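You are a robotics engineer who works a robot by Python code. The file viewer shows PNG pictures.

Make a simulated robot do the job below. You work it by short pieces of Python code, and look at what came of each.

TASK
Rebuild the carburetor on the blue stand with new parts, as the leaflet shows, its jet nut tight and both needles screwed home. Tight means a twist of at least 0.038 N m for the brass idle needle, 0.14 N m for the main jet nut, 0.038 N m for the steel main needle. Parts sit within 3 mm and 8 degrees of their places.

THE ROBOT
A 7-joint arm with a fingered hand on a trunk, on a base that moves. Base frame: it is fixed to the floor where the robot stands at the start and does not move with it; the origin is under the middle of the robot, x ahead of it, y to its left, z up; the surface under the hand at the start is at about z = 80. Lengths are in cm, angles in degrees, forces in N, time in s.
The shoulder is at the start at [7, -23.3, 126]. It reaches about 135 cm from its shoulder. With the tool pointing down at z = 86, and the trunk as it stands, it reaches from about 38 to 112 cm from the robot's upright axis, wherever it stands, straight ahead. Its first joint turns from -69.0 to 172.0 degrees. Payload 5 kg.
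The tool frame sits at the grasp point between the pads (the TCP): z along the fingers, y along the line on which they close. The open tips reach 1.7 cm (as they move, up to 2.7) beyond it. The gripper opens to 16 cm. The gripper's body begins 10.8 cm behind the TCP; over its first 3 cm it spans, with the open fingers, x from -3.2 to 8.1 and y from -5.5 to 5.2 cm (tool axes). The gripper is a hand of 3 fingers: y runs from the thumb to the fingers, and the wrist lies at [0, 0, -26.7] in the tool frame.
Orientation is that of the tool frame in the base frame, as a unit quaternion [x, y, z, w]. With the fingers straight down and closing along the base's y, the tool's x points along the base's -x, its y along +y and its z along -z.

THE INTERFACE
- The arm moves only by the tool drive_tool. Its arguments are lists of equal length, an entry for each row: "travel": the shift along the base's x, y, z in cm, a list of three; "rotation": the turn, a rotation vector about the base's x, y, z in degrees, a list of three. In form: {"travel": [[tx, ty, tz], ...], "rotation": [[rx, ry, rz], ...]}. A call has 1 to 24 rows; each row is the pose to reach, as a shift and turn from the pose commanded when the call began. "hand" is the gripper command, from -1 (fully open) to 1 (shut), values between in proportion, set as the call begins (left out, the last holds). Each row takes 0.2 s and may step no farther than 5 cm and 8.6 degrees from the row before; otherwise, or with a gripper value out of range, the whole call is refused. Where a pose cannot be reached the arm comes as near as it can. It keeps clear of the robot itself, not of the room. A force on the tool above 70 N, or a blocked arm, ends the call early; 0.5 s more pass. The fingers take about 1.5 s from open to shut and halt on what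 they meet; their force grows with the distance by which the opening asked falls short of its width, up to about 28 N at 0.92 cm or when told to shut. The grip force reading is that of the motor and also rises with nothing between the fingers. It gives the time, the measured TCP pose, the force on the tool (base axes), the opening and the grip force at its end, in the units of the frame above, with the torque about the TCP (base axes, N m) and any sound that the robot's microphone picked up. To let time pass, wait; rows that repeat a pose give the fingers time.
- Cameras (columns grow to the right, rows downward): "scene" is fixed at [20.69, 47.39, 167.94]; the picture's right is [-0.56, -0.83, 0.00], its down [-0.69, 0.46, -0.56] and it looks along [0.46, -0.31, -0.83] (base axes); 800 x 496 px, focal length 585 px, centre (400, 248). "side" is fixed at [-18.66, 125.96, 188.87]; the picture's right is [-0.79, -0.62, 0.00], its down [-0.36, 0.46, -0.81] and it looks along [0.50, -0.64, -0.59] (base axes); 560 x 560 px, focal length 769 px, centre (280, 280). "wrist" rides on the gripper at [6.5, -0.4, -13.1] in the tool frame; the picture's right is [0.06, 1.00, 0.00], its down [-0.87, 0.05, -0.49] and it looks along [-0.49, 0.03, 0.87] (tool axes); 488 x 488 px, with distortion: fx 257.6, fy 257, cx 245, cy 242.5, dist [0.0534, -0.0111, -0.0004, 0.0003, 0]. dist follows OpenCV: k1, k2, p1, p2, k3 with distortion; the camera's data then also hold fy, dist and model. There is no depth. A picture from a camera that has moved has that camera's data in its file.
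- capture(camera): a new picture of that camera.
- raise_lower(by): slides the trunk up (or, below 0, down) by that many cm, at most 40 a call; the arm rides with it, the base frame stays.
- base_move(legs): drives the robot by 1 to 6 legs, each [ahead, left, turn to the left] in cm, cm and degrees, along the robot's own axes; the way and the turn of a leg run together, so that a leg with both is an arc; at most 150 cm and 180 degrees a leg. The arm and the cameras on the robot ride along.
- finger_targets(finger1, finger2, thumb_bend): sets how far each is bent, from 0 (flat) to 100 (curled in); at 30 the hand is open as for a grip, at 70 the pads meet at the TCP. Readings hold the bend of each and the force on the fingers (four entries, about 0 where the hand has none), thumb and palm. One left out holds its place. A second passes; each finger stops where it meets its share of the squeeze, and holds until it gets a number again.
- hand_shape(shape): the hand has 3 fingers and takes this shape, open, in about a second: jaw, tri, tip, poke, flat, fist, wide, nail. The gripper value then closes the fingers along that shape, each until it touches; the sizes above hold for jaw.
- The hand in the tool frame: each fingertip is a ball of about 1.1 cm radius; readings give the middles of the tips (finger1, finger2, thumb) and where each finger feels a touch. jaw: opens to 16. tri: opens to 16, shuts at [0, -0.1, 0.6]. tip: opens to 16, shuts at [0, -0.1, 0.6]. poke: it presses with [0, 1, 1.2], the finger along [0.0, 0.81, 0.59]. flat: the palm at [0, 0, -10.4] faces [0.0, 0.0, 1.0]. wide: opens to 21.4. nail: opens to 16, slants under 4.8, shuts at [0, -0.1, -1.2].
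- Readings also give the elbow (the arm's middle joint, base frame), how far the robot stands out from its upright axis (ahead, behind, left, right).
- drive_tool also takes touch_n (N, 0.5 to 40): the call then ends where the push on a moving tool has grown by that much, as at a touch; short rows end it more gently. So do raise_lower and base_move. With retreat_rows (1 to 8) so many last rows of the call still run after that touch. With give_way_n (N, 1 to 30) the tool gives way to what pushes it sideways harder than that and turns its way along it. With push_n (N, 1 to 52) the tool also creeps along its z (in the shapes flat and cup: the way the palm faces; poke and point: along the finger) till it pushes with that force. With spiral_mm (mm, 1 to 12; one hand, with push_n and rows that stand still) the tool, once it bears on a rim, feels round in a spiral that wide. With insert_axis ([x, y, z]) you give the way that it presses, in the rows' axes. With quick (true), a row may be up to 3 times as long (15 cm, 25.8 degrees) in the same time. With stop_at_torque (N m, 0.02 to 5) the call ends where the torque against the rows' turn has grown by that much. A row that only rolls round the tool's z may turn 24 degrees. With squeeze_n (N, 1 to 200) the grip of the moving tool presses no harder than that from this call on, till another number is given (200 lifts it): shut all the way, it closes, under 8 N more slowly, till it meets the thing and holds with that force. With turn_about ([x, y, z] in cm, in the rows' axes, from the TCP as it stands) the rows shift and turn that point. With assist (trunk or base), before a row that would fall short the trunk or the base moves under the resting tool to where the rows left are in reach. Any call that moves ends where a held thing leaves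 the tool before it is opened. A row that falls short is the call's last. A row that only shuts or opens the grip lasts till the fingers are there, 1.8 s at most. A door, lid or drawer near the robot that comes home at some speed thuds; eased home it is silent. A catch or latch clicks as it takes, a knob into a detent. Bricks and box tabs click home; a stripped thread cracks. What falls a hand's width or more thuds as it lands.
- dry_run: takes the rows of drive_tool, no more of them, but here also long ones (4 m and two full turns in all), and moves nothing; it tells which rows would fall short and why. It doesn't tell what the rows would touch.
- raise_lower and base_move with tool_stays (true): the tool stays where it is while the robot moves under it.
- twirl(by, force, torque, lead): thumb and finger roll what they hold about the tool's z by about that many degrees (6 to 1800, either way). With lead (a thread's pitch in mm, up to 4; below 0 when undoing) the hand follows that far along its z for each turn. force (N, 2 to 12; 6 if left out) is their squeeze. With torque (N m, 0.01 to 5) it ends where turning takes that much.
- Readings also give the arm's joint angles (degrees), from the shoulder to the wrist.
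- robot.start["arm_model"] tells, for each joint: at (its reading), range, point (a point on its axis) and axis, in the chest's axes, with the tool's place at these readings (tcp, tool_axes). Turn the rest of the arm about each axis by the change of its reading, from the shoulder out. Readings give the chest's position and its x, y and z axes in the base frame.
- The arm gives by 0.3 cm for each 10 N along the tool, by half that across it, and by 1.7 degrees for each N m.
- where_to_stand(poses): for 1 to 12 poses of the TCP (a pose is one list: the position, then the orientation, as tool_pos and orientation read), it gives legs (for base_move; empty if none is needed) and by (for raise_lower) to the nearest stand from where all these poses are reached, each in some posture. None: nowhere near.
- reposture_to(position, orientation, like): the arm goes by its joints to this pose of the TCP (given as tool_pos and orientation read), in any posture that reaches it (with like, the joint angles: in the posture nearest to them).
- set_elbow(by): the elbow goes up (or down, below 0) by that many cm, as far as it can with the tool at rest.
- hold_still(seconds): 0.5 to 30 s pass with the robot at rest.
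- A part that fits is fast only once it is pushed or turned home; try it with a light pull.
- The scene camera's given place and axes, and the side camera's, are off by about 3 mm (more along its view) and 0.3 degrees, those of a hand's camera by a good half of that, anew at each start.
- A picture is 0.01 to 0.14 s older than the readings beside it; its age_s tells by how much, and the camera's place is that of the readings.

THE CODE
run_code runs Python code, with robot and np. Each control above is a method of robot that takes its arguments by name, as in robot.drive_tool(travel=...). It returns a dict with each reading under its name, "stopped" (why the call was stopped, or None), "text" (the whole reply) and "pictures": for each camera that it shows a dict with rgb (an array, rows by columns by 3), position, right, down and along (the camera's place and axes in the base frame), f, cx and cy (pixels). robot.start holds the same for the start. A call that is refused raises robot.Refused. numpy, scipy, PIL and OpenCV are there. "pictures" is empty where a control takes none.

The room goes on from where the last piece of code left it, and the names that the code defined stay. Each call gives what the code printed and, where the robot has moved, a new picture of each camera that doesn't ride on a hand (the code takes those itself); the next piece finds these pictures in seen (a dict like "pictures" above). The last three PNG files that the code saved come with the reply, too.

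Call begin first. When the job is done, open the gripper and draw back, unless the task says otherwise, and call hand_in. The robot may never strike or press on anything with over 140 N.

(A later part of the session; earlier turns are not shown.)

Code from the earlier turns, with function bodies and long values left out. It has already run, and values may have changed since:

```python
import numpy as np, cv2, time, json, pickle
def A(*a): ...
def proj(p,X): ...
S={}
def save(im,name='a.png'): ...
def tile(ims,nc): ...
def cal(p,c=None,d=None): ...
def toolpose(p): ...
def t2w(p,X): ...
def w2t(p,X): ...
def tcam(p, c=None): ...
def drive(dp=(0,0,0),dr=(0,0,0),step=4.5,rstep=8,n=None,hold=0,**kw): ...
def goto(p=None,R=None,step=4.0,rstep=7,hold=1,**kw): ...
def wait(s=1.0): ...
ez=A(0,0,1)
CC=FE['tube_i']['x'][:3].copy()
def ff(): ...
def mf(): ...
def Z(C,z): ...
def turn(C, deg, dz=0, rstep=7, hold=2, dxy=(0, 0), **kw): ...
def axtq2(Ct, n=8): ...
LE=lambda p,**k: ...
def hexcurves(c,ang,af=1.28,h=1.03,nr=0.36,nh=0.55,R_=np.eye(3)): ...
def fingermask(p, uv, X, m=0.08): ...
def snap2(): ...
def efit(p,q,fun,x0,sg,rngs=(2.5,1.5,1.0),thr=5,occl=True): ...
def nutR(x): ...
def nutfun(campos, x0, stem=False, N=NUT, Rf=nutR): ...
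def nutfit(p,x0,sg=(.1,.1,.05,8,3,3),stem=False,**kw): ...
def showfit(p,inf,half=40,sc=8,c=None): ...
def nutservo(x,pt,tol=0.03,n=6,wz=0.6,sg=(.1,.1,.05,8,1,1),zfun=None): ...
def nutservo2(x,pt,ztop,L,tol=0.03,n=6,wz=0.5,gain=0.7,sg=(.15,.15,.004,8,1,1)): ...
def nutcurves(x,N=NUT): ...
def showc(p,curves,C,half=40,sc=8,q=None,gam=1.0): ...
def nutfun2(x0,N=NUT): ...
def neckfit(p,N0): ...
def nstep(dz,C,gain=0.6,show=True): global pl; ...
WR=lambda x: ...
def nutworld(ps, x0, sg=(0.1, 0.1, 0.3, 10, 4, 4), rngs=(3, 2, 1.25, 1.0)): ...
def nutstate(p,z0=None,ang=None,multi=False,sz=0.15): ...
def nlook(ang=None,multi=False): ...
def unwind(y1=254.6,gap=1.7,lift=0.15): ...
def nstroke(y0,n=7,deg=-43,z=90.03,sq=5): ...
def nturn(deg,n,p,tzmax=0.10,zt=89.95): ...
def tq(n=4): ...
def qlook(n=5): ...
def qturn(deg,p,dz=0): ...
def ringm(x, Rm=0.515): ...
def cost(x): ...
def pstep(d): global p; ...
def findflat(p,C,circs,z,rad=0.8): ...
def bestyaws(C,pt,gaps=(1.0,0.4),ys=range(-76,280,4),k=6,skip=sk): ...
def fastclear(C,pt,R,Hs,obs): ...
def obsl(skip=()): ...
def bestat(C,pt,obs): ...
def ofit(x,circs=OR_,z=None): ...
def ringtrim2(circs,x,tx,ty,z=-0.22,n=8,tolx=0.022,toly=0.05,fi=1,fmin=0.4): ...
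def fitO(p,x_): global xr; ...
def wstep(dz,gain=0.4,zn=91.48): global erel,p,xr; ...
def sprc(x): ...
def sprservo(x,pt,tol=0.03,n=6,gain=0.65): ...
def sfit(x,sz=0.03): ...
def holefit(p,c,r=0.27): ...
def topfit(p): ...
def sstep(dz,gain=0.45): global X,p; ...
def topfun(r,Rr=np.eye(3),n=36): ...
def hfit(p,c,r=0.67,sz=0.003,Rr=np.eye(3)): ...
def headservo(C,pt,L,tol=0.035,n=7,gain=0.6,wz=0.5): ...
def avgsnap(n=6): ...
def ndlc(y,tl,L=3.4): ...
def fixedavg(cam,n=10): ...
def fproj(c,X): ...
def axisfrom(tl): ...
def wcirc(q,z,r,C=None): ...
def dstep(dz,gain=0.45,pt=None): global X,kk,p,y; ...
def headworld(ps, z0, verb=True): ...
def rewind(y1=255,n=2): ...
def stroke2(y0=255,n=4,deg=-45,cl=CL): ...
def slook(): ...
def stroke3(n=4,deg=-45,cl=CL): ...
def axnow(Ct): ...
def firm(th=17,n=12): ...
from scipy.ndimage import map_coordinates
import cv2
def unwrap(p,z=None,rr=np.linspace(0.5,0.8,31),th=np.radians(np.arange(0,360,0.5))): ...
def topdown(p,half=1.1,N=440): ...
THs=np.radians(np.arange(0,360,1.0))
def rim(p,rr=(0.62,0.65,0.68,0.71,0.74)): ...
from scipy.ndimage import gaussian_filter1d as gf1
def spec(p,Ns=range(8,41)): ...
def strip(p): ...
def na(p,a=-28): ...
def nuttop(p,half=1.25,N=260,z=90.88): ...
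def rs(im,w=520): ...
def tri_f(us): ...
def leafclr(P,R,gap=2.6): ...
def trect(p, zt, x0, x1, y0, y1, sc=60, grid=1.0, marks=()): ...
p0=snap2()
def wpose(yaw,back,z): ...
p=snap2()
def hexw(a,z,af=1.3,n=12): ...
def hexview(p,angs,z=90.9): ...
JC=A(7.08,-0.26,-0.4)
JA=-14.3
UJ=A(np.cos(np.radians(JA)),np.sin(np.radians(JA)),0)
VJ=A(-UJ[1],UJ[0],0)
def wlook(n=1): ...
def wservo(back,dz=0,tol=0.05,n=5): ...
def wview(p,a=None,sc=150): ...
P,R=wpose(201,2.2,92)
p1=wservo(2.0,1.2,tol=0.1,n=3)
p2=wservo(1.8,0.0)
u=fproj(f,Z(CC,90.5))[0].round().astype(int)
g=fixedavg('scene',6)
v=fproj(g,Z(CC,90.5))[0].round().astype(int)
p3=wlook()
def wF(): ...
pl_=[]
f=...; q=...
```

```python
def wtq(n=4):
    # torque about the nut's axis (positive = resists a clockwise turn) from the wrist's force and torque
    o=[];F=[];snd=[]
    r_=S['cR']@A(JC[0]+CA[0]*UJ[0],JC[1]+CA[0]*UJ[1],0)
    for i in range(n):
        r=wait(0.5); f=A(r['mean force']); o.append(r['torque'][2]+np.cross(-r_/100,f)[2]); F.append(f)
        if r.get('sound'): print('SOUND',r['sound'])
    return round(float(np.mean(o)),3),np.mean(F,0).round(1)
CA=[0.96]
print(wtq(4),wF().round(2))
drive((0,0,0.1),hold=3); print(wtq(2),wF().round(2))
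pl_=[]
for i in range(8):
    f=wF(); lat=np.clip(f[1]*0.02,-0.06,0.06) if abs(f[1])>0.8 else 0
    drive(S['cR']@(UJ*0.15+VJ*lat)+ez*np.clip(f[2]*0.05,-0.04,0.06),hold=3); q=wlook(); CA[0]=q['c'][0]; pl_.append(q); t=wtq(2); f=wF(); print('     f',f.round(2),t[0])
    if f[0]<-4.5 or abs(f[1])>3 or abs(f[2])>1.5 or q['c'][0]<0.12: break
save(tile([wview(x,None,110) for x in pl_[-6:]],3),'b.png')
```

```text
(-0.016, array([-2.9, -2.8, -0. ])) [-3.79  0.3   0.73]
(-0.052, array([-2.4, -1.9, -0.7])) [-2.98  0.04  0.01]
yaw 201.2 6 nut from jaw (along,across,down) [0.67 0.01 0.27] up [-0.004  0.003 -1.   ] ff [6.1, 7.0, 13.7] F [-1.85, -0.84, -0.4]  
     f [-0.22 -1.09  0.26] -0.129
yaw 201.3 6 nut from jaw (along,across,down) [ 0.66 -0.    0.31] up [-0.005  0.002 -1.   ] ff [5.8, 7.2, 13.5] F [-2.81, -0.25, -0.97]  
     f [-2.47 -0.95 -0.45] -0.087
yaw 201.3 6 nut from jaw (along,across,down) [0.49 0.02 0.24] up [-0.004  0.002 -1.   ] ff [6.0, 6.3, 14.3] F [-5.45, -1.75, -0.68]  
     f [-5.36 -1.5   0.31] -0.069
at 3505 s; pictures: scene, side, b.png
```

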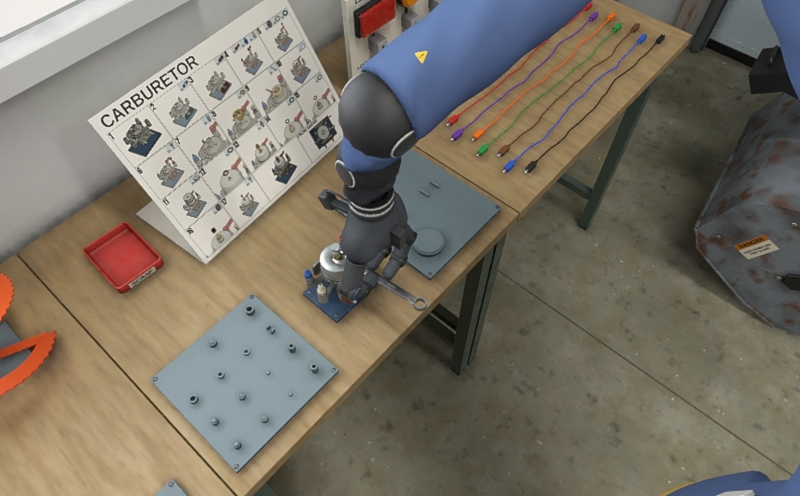

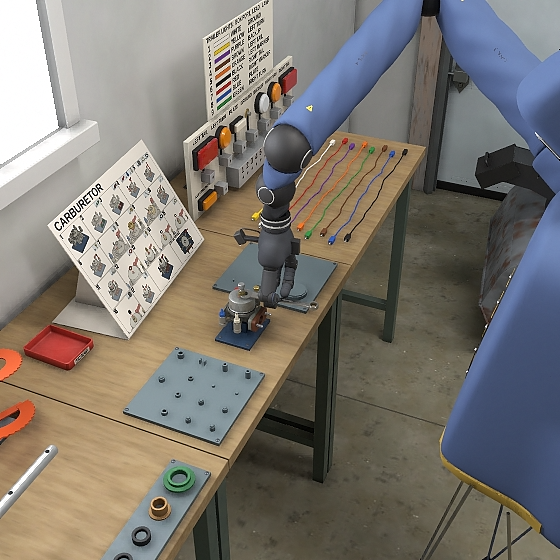

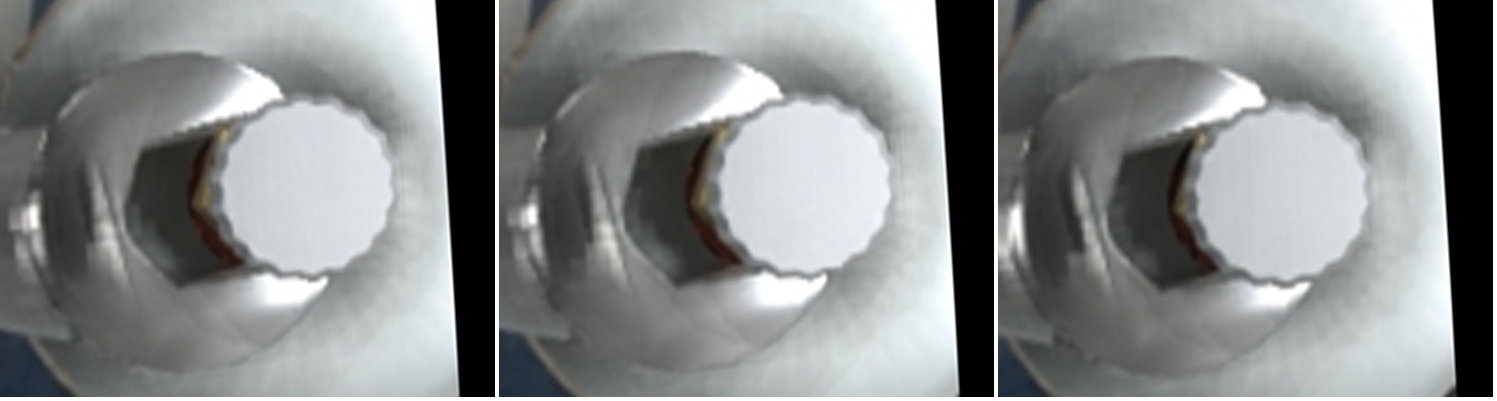

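```python
def nutC(): return S['cp']+S['cR']@A(JC[0]+CA[0]*UJ[0],JC[1]+CA[0]*UJ[1],0)
drive(S['cR']@(UJ*-0.06),hold=3); print(wtq(4),wF().round(2))
for i in range(6):
    t=wtq(3)
    if t[0]>-0.02: break
    turn(nutC(),-0.6,hold=3); q=wlook(); print('   ',wtq(2),wF().round(2))
print(t)
q=wlook()
save(tile([trect(x,-0.55,-10,10,-2.0,2.0,75) for x in (p3,q)],1),'a.png')
```

```text
(-0.044, array([-3.5, -1.3, -1.5])) [-3.52 -0.72 -1.37]
yaw 200.9 5 nut from jaw (along,across,down) [0.44 0.03 0.27] up [-0.007 -0.001 -1.   ] ff [6.6, 6.1, 13.4] F [-0.34, -0.93, -1.15]  
    (-0.029, array([-0.2, -0.7, -1.3])) [-0.18  0.41 -0.7 ]
(-0.019, array([ 0.2, -0.3, -1.5]))
yaw 200.9 6 nut from jaw (along,across,down) [0.44 0.04 0.25] up [-0.007 -0.001 -1.   ] ff [7.1, 6.3, 13.7] F [0.3, -0.39, -1.56]
at 3513 s; pictures: scene, side, a.png
```

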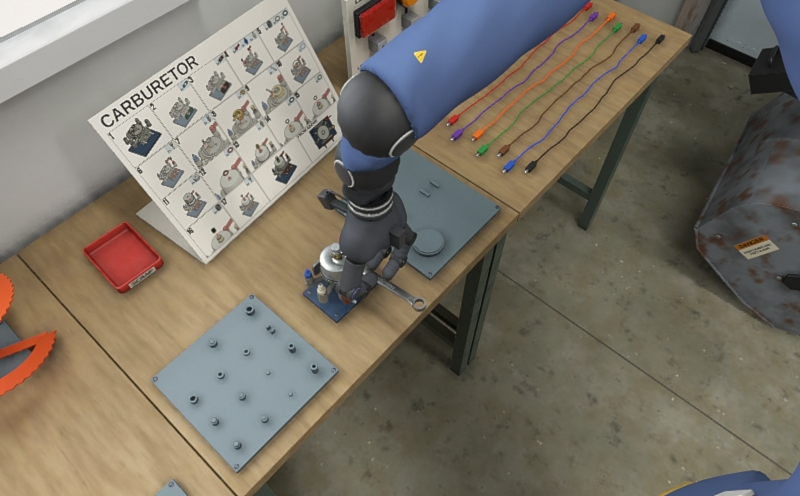

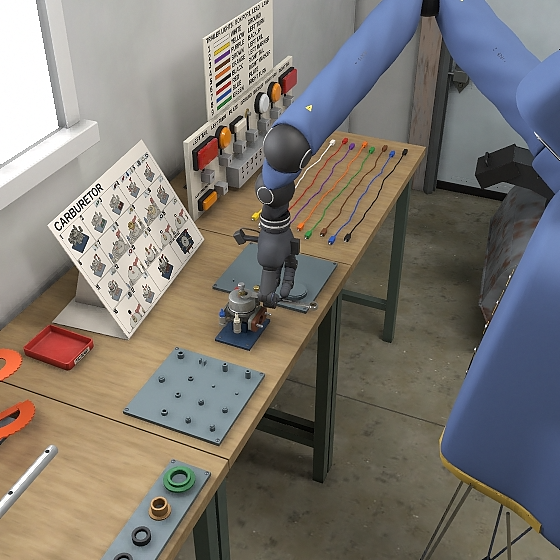

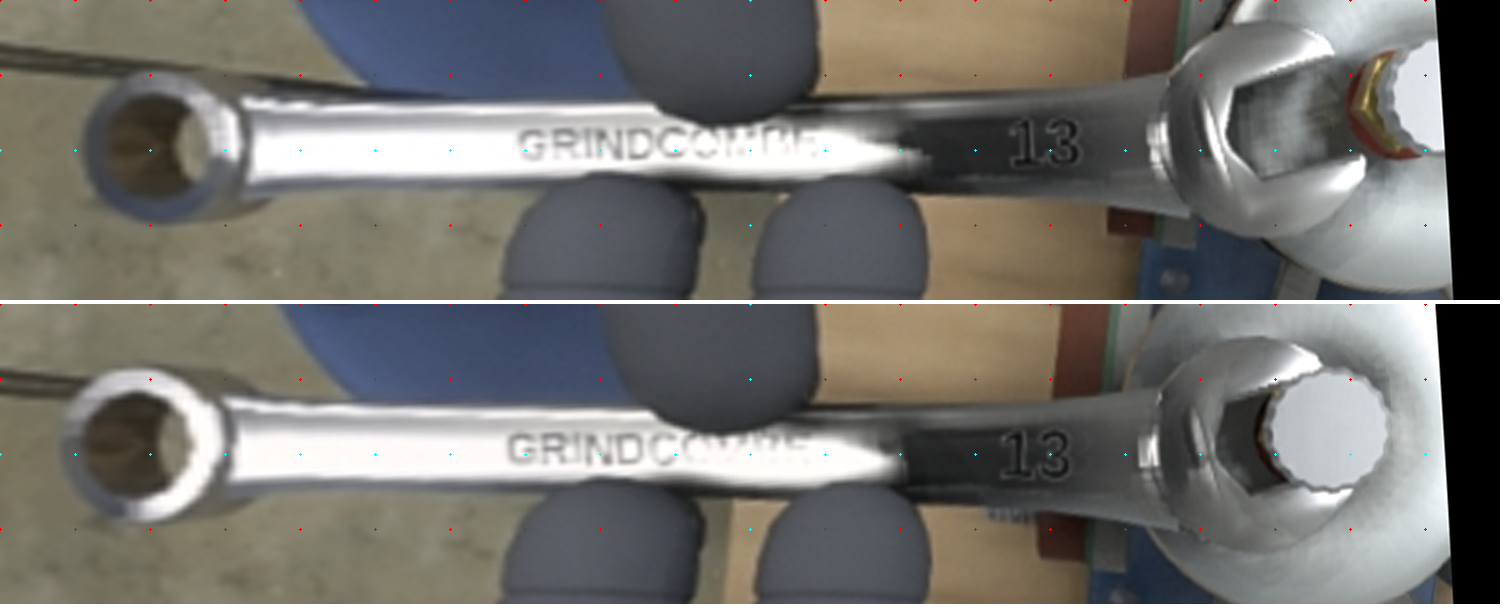

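```python
JC=A(6.94,-0.16,-0.4); JA=-13.3; UJ=A(np.cos(np.radians(JA)),np.sin(np.radians(JA)),0); VJ=A(-UJ[1],UJ[0],0)
drive(hand=1,hold=3,squeeze_n=18); q=wlook(); CA[0]=q['c'][0]
pl_=[]; t=wtq(2)
for i in range(8):
    f=wF()
    if t[0]<-0.015: turn(nutC(),-0.4,hold=1)
    drive(S['cR']@(UJ*0.12)+ez*np.clip(f[2]*0.05,-0.04,0.04),hold=3); q=wlook(); CA[0]=q['c'][0]; pl_.append(q); t=wtq(2); f=wF(); print('     f',f.round(2),t[0])
    if f[0]<-4.5 or abs(f[1])>3 or abs(f[2])>1.5 or q['c'][0]<0.1: break
save(tile([wview(x,None,110) for x in pl_[-6:]],3),'b.png')
```

```text
yaw 200.9 5 nut from jaw (along,across,down) [ 0.6  -0.04  0.25] up [-0.008 -0.001 -1.   ] ff [8.2, 8.0, 16.4] F [0.02, -0.39, -1.58]  
yaw 200.3 5 nut from jaw (along,across,down) [ 0.51 -0.07  0.27] up [-0.002  0.005 -1.   ] ff [8.9, 7.4, 16.8] F [0.03, -0.73, -0.89]  
     f [-0.01  0.52  0.32] -0.016
yaw 199.8 6 nut from jaw (along,across,down) [ 0.37 -0.05  0.24] up [-0.005  0.004 -1.   ] ff [8.8, 7.4, 16.8] F [0.27, -0.34, -0.2]  
     f [0.29 0.39 0.06] 0.044
yaw 199.8 6 nut from jaw (along,across,down) [ 0.19 -0.03  0.29] up [-0.004  0.003 -1.   ] ff [9.2, 7.3, 16.7] F [0.27, -0.72, -0.26]  
     f [-0.36  0.93  0.05] 0.012
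yaw 199.9 6 nut from jaw (along,across,down) [ 0.1  -0.03  0.23] up [-0.003  0.004 -1.   ] ff [9.2, 8.4, 17.9] F [0.11, -0.69, -0.52]  
     f [0.15 0.69 0.05] 0.014
yaw 199.9 6 nut from jaw (along,across,down) [ 0.05 -0.04  0.23] up [-0.004  0.004 -1.   ] ff [9.3, 8.5, 18.3] F [-2.23, -1.2, -0.74]  
     f [-3.03 -0.1  -0.26] -0.033
at 3526 s; pictures: scene, side, b.png
```

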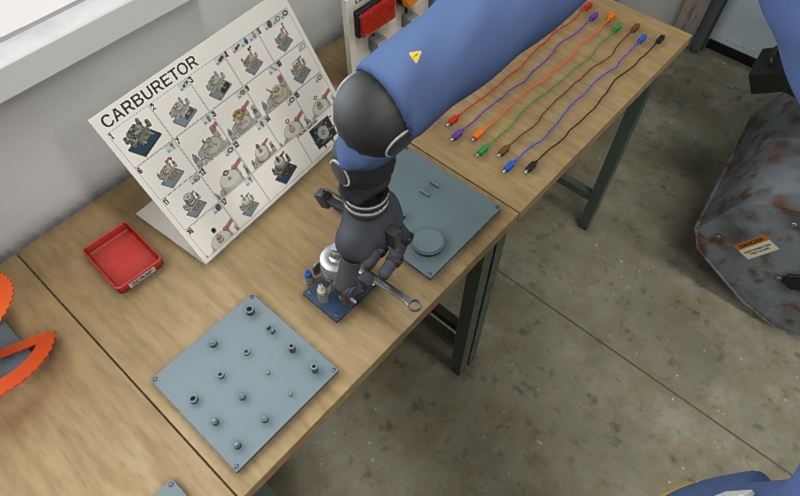

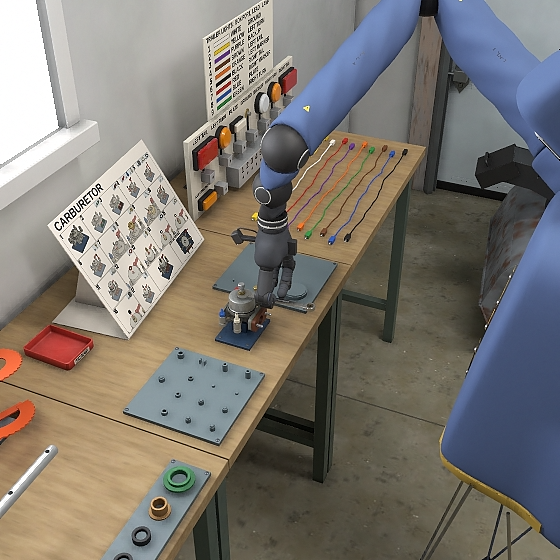

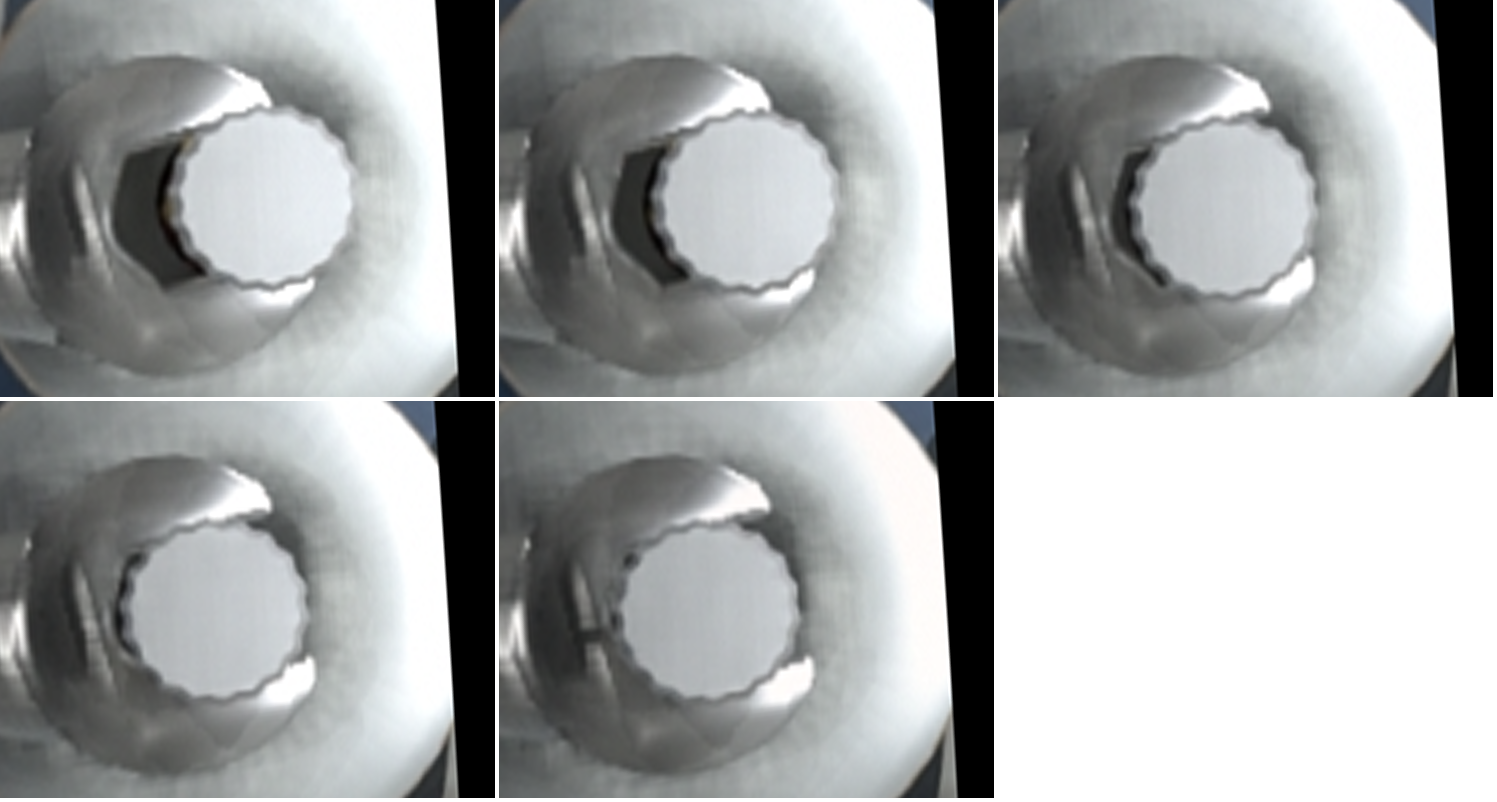

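```python
def ribph(p,Ns=(18,)):
    c=w2t(p,Z(CC,92.93)); yy,inf=efit(p,tcam(p),topfun(0),np.r_[c,0.672],A(.1,.1,.003,.02),rngs=(3,2,1.25,1),thr=3)
    Cw=t2w(p,yy[:3]); q=cal(p); g=p['rgb'].astype(float).mean(2); s=0
    for r in (0.645,0.67,0.695):
        u=proj(q,Cw+r*np.c_[np.cos(THs),np.sin(THs),0*THs]); s=s+map_coordinates(g,[u[:,1],u[:,0]],order=3)/3
    s=s-gf1(s,12,mode='wrap'); Zs=[(s*np.exp(-1j*N*THs)).mean() for N in Ns]
    return [(N,round(abs(z),2),round(-np.degrees(np.angle(z))/N,1)) for N,z in zip(Ns,Zs)]
print(ribph(pl_[-1],range(16,23)))
print([ribph(x,(18,19,20)) for x in pl_])
drive(S['cR']@(UJ*-0.05),hold=3); q=wlook(); print('zero',wtq(6),wF().round(2))
```

```text
[(16, np.float64(1.28), np.float64(-10.6)), (17, np.float64(1.22), np.float64(-7.3)), (18, np.float64(5.39), np.float64(-4.1)), (19, np.float64(0.93), np.float64(3.7)), (20, np.float64(3.34), np.float64(0.2)), (21, np.float64(0.86), np.float64(-7.7)), (22, np.float64(2.07), np.float64(-4.7))]
[[(18, np.float64(5.55), np.float64(-4.6)), (19, np.float64(1.91), np.float64(-8.3)), (20, np.float64(3.94), np.float64(2.3))], [(18, np.float64(3.0), np.float64(-3.0)), (19, np.float64(5.93), np.float64(-6.9)), (20, np.float64(2.28), np.float64(2.0))], [(18, np.float64(5.34), np.float64(-3.7)), (19, np.float64(1.63), np.float64(3.1)), (20, np.float64(3.84), np.float64(0.7))], [(18, np.float64(5.53), np.float64(-3.8)), (19, np.float64(1.38), np.float64(2.6)), (20, np.float64(3.91), np.float64(0.4))], [(18, np.float64(5.39), np.float64(-4.1)), (19, np.float64(0.93), np.float64(3.7)), (20, np.float64(3.34), np.float64(0.2))]]
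yaw 199.9 7 nut from jaw (along,across,down) [ 0.05 -0.03  0.23] up [-0.004  0.004 -1.   ] ff [9.2, 8.7, 18.4] F [-2.75, -1.06, -0.64]  
zero (0.009, array([-2.6, -1.8, -0.8])) [-3.32  0.12 -0.15]
at 3529 s; pictures: scene, side
```

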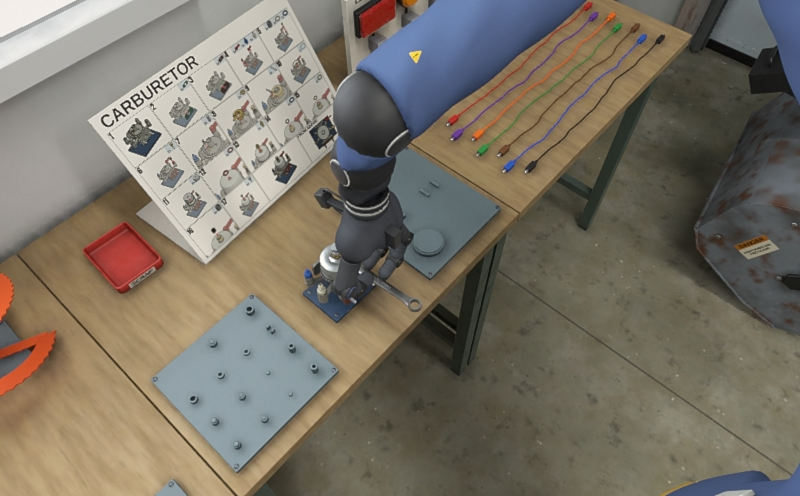

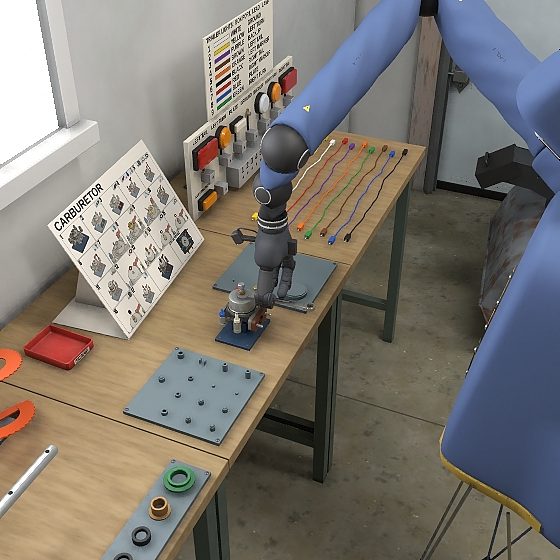

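```python
WL=[]
def wstep2(deg,n=4):
    f=wF(); d=S['cR']@UJ*np.clip((f[0]+1.0)*0.015,-0.05,0.04)
    turn(nutC(),deg,dz=float(np.clip(f[2]*0.04,-0.04,0.04)),dxy=d[:2],hold=2); snd=S['r'].get('sound'); stp=S['r']['stopped']
    t=wtq(n); p=snap2(); k=LE(p); P,R=toolpose(p); c=w2t(p,Z(CC,90.5))-JC; r=ribph(p)[0]
    yw=np.degrees(np.arctan2(-R[1,0],-R[0,0]))%360; WL.append((yw,t[0],r[2],p,S['r']['time']))
    print('t %.0f yaw %.1f'%(S['r']['time'],yw),k,'T %.3f'%t[0],'rib %.1f (%.1f)'%(r[2],r[1]),'f',wF().round(1),'c',c.round(2),'ff',[ff()[k] for k in(0,1,4)],snd or '',stp or '')
    return t[0],snd
for i in range(8):
    t,snd=wstep2(-1.2)
    if t>0.15 or snd: break
save(tile([wview(x[3],None,90) for x in WL[-8:]],4),'b.png')
```

```text
t 3532 yaw 198.7 6 T 0.022 rib -4.0 (6.2) f [0.4 1.3 0.5] c [ 0.06 -0.05  0.27] ff [9.8, 8.6, 17.9]  
t 3535 yaw 197.5 6 T 0.009 rib -4.0 (5.7) f [-1.5  1.5  0.5] c [ 0.05 -0.02  0.27] ff [10.0, 8.7, 17.7]  
t 3538 yaw 196.4 7 T 0.075 rib -4.3 (4.5) f [-3.8  0.8  0.6] c [ 0.04 -0.04  0.27] ff [9.7, 8.9, 18.5]  
t 3540 yaw 195.2 6 T 0.131 rib -5.6 (4.4) f [ 0.9  2.7 -0.3] c [ 0.05 -0.04  0.33] ff [8.5, 9.7, 16.7]  
t 3543 yaw 194.2 7 T 0.164 rib -6.0 (5.1) f [-3.5  1.8  0.6] c [ 0.04 -0.05  0.28] ff [9.0, 9.5, 17.1]
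at 3543 s; pictures: scene, side, b.png
```

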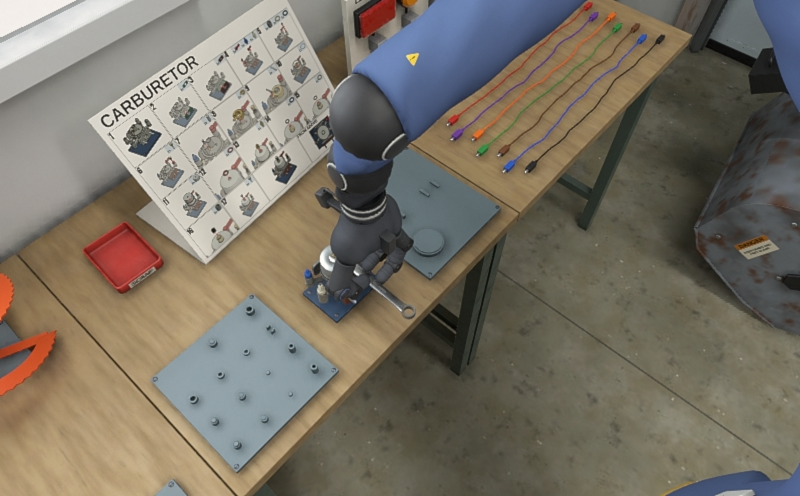

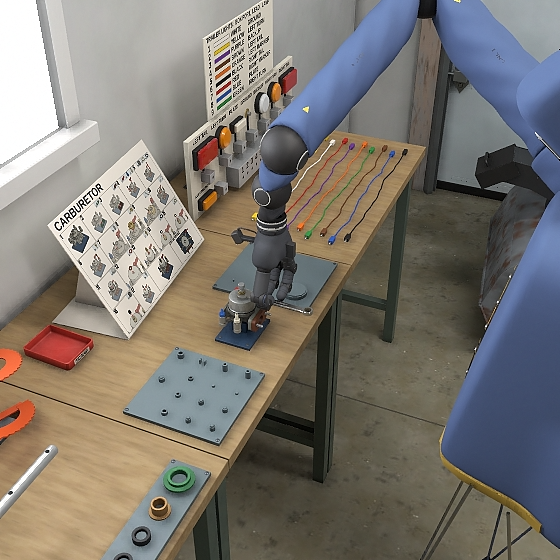

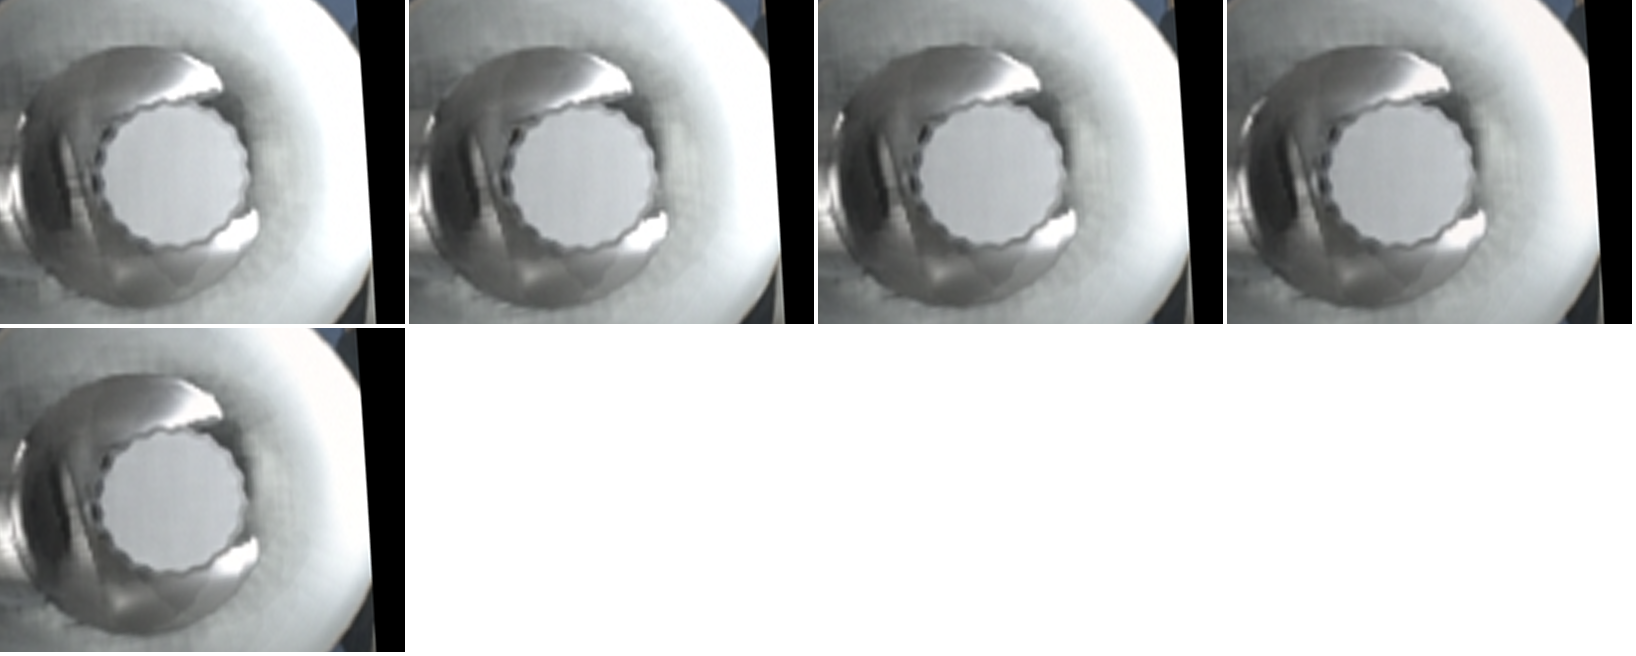

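```python
for i in range(4):
    t=wtq(8); p=snap2(); k=LE(p); print(S['r']['time'],t,ribph(p)[0],k,[ff()[k] for k in(0,1,4)])
```

```text
3547.0 (0.099, array([-2.3, -2.8, -0.2])) (18, np.float64(5.09), np.float64(-6.3)) 7 [9.0, 9.4, 17.3]
3551.1 (0.088, array([-2.4, -2.6, -0.1])) (18, np.float64(5.65), np.float64(-6.6)) 6 [9.0, 9.2, 17.3]
3555.2 (0.069, array([-2.5, -2.6,  0. ])) (18, np.float64(4.91), np.float64(-6.8)) 7 [8.4, 9.9, 17.5]
3559.3 (0.066, array([-2.4, -2.5, -0.1])) (18, np.float64(6.08), np.float64(-6.8)) 6 [8.5, 9.8, 17.5]
at 3559 s; pictures: scene, side
```

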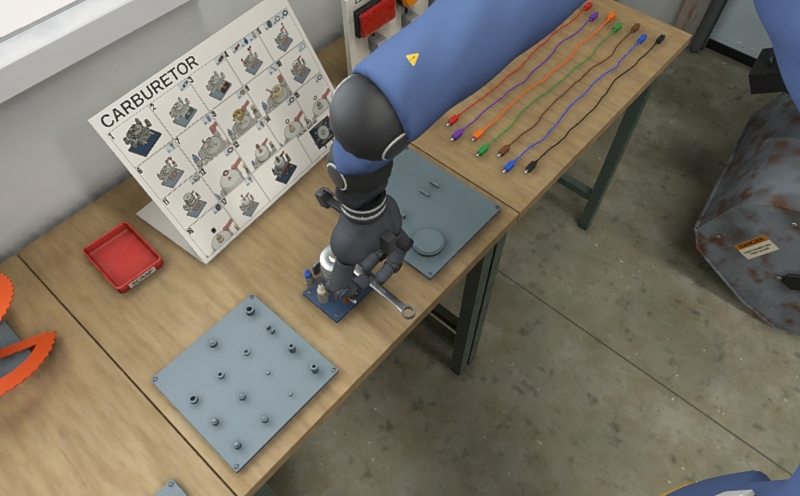

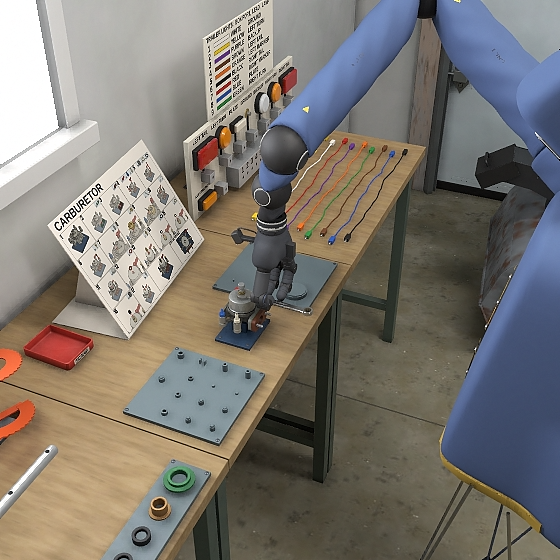

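```python
for i in range(8):
    t,snd=wstep2(-1.0,3)
    if t>0.215 or snd: break
save(tile([wview(x[3],None,90) for x in WL[-8:]],4),'b.png')
```

```text
t 3561 yaw 193.1 6 T 0.131 rib -7.2 (4.9) f [ 1.5  2.4 -0.2] c [ 0.04 -0.04  0.37] ff [7.9, 10.5, 16.8]  
t 3564 yaw 192.0 8 T 0.175 rib -8.4 (5.3) f [-1.   2.9 -0.8] c [ 0.04 -0.04  0.38] ff [7.5, 10.6, 16.6]  
t 3566 yaw 190.9 8 T 0.207 rib -8.9 (5.2) f [-1.1  1.8  1.1] c [ 0.06 -0.07  0.35] ff [7.8, 10.3, 17.0]  
t 3568 yaw 189.9 8 T 0.176 rib 9.6 (5.2) f [-1.1  2.4  0.8] c [ 0.06 -0.05  0.33] ff [8.4, 10.3, 16.8]  
t 3570 yaw 189.0 9 T 0.195 rib 9.3 (5.0) f [-0.9  1.7 -1.1] c [ 0.06 -0.06  0.39] ff [7.3, 10.6, 16.8]  
t 3572 yaw 188.0 8 T 0.194 rib 7.8 (5.6) f [-1.3  2.7  0.3] c [ 0.05 -0.05  0.35] ff [8.1, 10.3, 16.8]  
t 3575 yaw 187.0 8 T 0.200 rib 7.3 (5.9) f [-0.4  2.1  0.3] c [ 0.05 -0.06  0.36] ff [7.7, 10.4, 16.9]  
t 3577 yaw 186.0 8 T 0.214 rib 6.3 (5.6) f [-2.6  2.1 -0.2] c [ 0.05 -0.06  0.39] ff [7.6, 10.5, 16.8]
at 3577 s; pictures: scene, side, b.png
```

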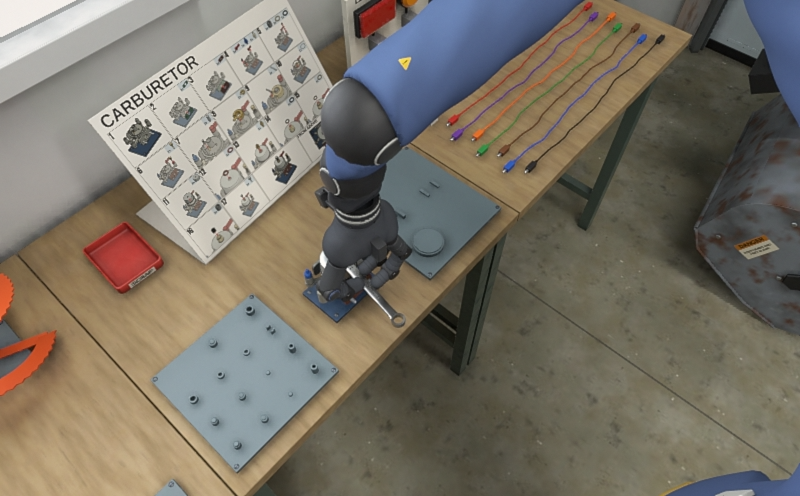

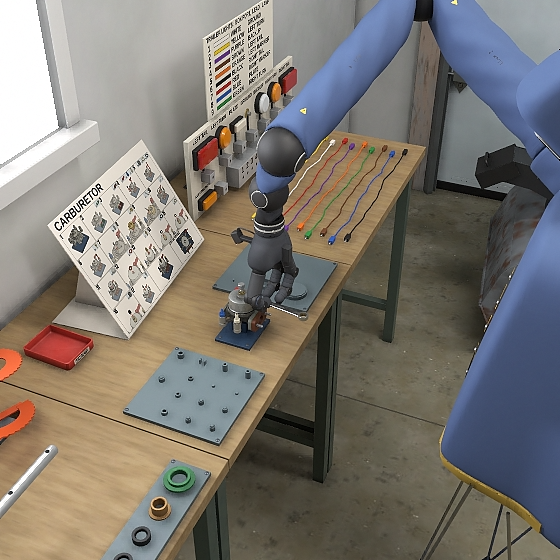

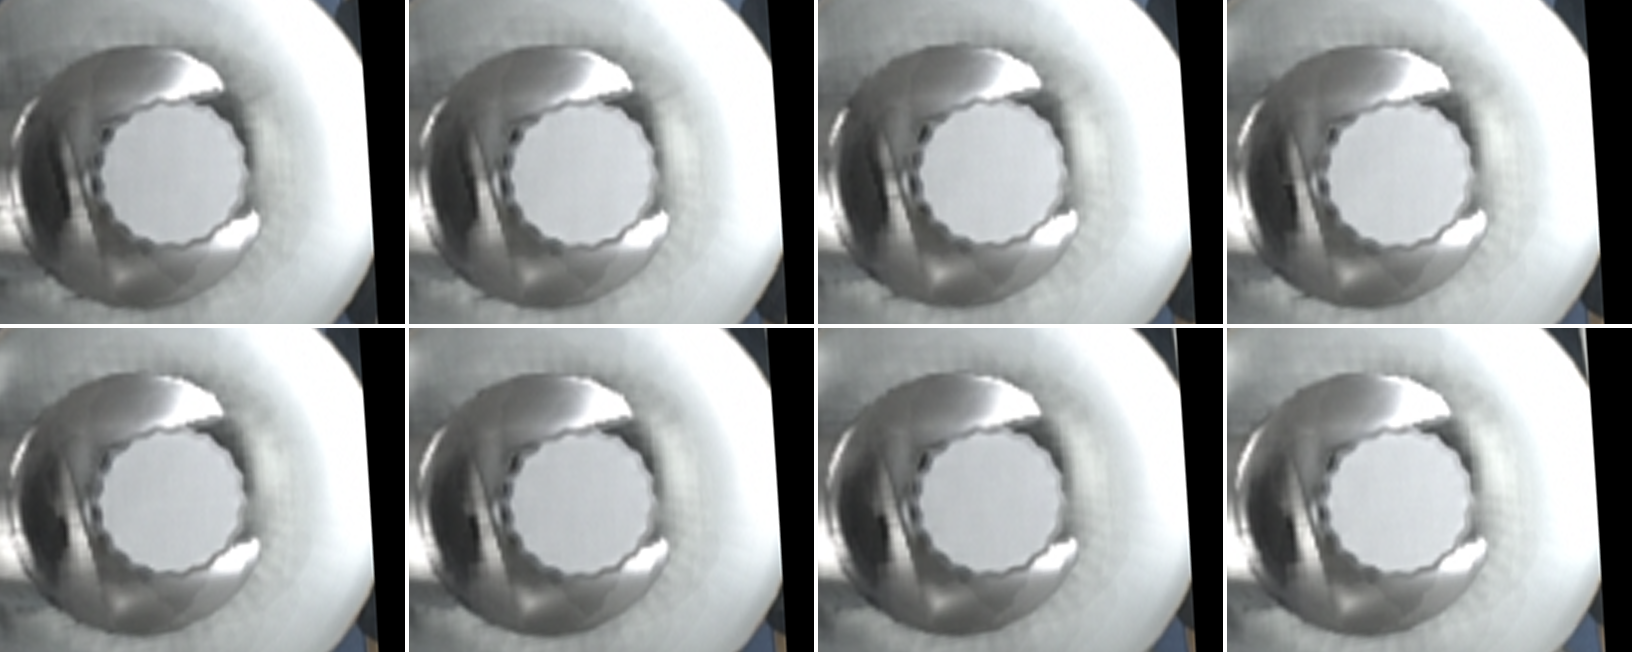

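```python
d0=WL[-1][3]['d']; HL=[]
def hlog(n,d0,dt=0.5):
    out=[]
    for i in range(n):
        r=wait(dt); r_=S['cR']@A(JC[0]+0.05,JC[1],0); f=A(r['mean force']); T=r['torque'][2]; TF=np.cross(-r_/100,f)[2]
        if r.get('sound'): print('SOUND',r['sound'])
        p=snap2(); p['d']=d0; out.append((r['time'],T,TF,p))
    return out
HL=hlog(16,d0)+hlog(12,d0,2.0)
print('start',WL[-1][4],WL[-1][1:3])
for t,T,TF,p in HL: print(t,'Tz %.2f F-part %.3f sum %.3f'%(T,TF,T+TF),'rib',ribph(p)[0][2])
save(tile([trect(x,-0.55,-10,10,-2.0,2.0,75) for x in (WL[0][3],WL[-1][3],HL[-1][3])],1),'a.png')
```

```text
start 3576.8 (0.214, np.float64(6.3))
3577.3 Tz 0.02 F-part 0.163 sum 0.183 rib 6.0
3577.9 Tz -0.02 F-part 0.167 sum 0.147 rib 6.0
3578.4 Tz 0.03 F-part 0.180 sum 0.210 rib 5.9
3578.9 Tz -0.01 F-part 0.162 sum 0.152 rib 5.9
3579.4 Tz 0.00 F-part 0.160 sum 0.160 rib 5.8
3579.9 Tz -0.03 F-part 0.136 sum 0.106 rib 5.8
3580.4 Tz -0.01 F-part 0.165 sum 0.155 rib 5.8
3580.9 Tz -0.03 F-part 0.136 sum 0.106 rib 5.8
3581.4 Tz -0.01 F-part 0.136 sum 0.126 rib 5.8
3581.9 Tz -0.03 F-part 0.144 sum 0.114 rib 5.7
3582.4 Tz -0.02 F-part 0.137 sum 0.117 rib 5.7
3583.0 Tz -0.10 F-part 0.164 sum 0.064 rib 5.6
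3583.5 Tz -0.04 F-part 0.132 sum 0.092 rib 5.7
3584.0 Tz 0.00 F-part 0.121 sum 0.121 rib 5.6
3584.5 Tz -0.02 F-part 0.140 sum 0.120 rib 5.6
3585.0 Tz -0.04 F-part 0.146 sum 0.106 rib 5.7
3587.0 Tz -0.04 F-part 0.126 sum 0.086 rib 5.5
3589.0 Tz -0.04 F-part 0.111 sum 0.071 rib 5.5
3591.0 Tz -0.05 F-part 0.114 sum 0.064 rib 5.5
3593.0 Tz -0.05 F-part 0.138 sum 0.088 rib 5.5
3595.0 Tz -0.06 F-part 0.120 sum 0.060 rib 5.4
3597.0 Tz -0.04 F-part 0.124 sum 0.084 rib 5.6
3599.0 Tz -0.08 F-part 0.125 sum 0.045 rib 5.4
3601.0 Tz -0.04 F-part 0.106 sum 0.066 rib 5.4
3603.0 Tz -0.03 F-part 0.107 sum 0.077 rib 5.5
3605.0 Tz -0.06 F-part 0.123 sum 0.063 rib 5.4
3607.0 Tz -0.02 F-part 0.114 sum 0.094 rib 5.4
3609.0 Tz -0.03 F-part 0.107 sum 0.077 rib 5.4
at 3609 s; pictures: scene, side, a.png
```

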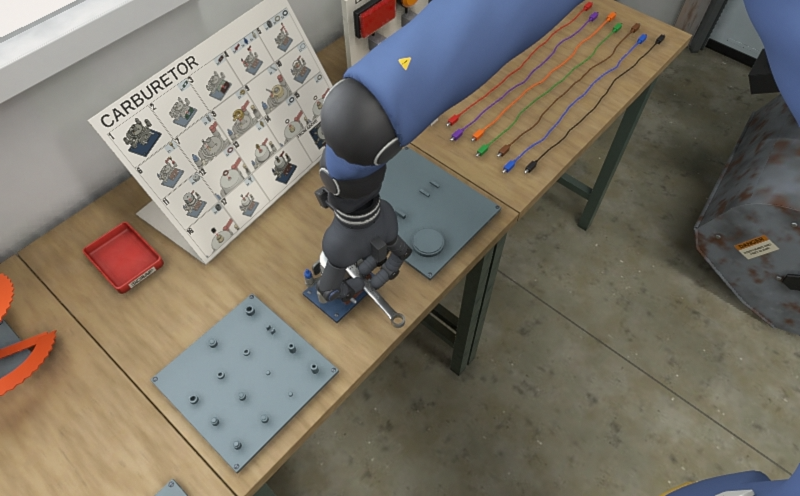

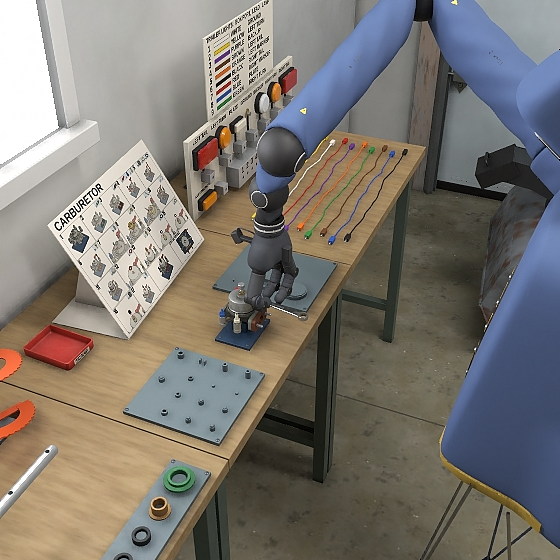

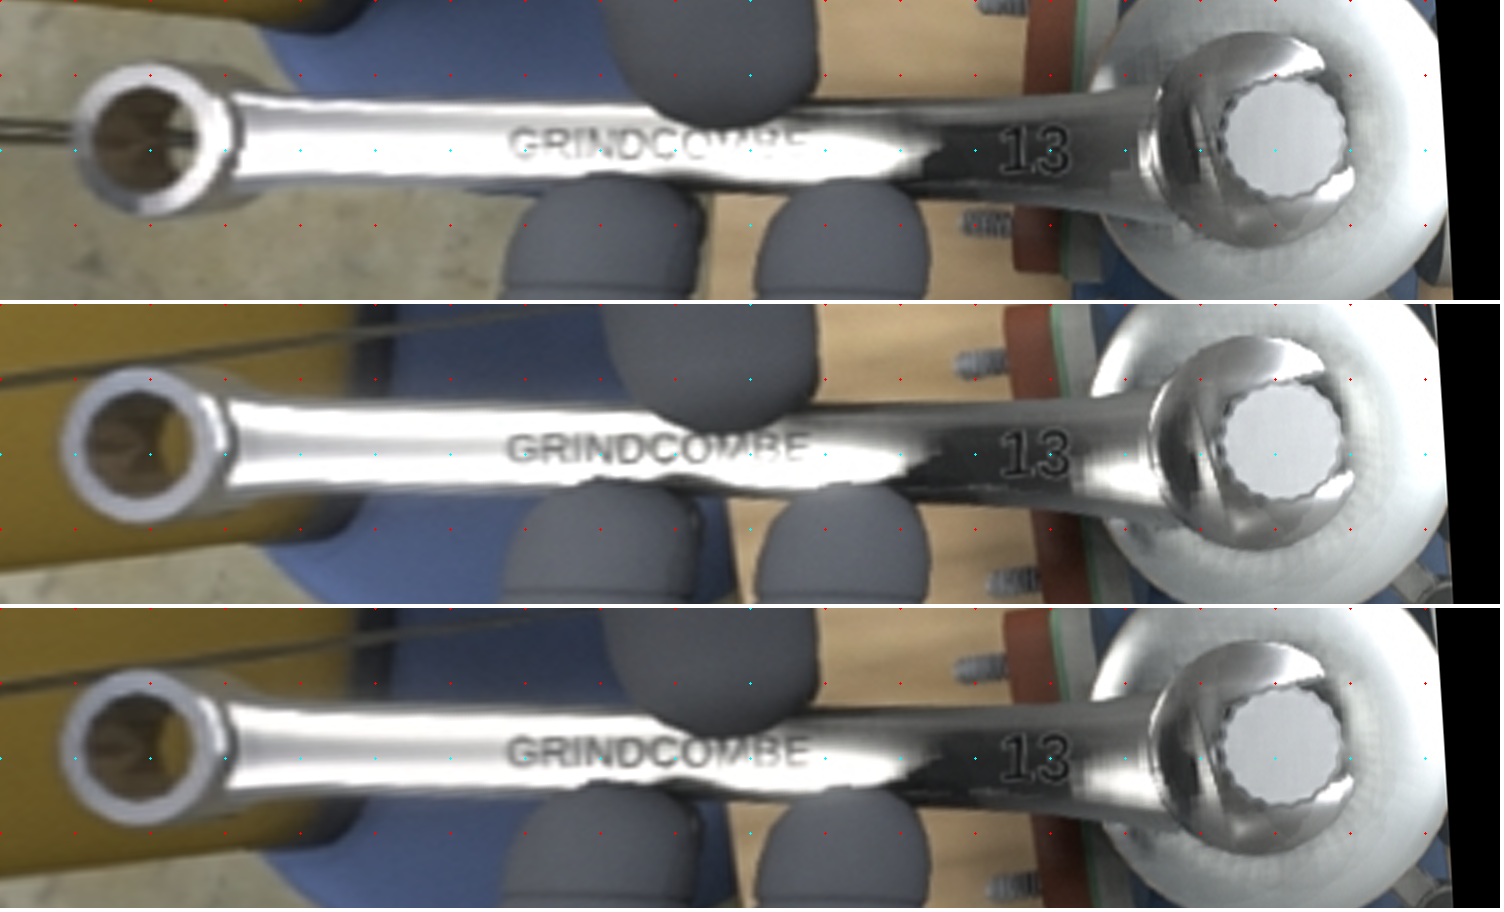

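```python
def hsum(H):
    print('  t %.1f-%.1f T %.3f (Tz %.3f)'%(H[0][0],H[-1][0],np.mean([h[1]+h[2] for h in H]),np.mean([h[1] for h in H])),'rib',[float(ribph(h[3])[0][2]) for h in H],'f',wF().round(1))
def reloc():
    ds=[]
    for i in range(3):
        p=snap2(); LE(p); ds.append(p['d'])
    return np.mean(ds,0)
for i in range(3):
    turn(nutC(),0.7,hold=2); d0=reloc(); H=hlog(6,d0); hsum(H)
    if np.mean([h[1]+h[2] for h in H])<0.012: break
H=hlog(6,d0,2.0); hsum(H)
q=wlook()
f=fixedavg('side',8); u=fproj(f,Z(CC,90.5))[0].round().astype(int)
save(cv2.resize(np.clip(f['rgb'][u[1]-22:u[1]+22,u[0]-22:u[0]+40],0,255).astype(np.uint8),None,fx=16,fy=16,interpolation=cv2.INTER_CUBIC),'a.png')
```

```text
t 3610.2-3612.8 T 0.009 (Tz -0.005) rib [6.5, 6.3, 5.9, 5.9, 6.3, 6.3] f [-0.2  0.2 -0.3]
  t 3614.8-3624.8 T 0.010 (Tz -0.008) rib [6.4, 6.5, 6.4, 6.3, 6.3, 6.3] f [-0.6  0.2 -0.1]
yaw 186.4 8 nut from jaw (along,across,down) [ 0.05 -0.06  0.4 ] up [-0.006  0.002 -1.   ] ff [8.1, 8.6, 17.2] F [-0.49, -0.41, -0.79]
at 3625 s; pictures: scene, side, a.png
```

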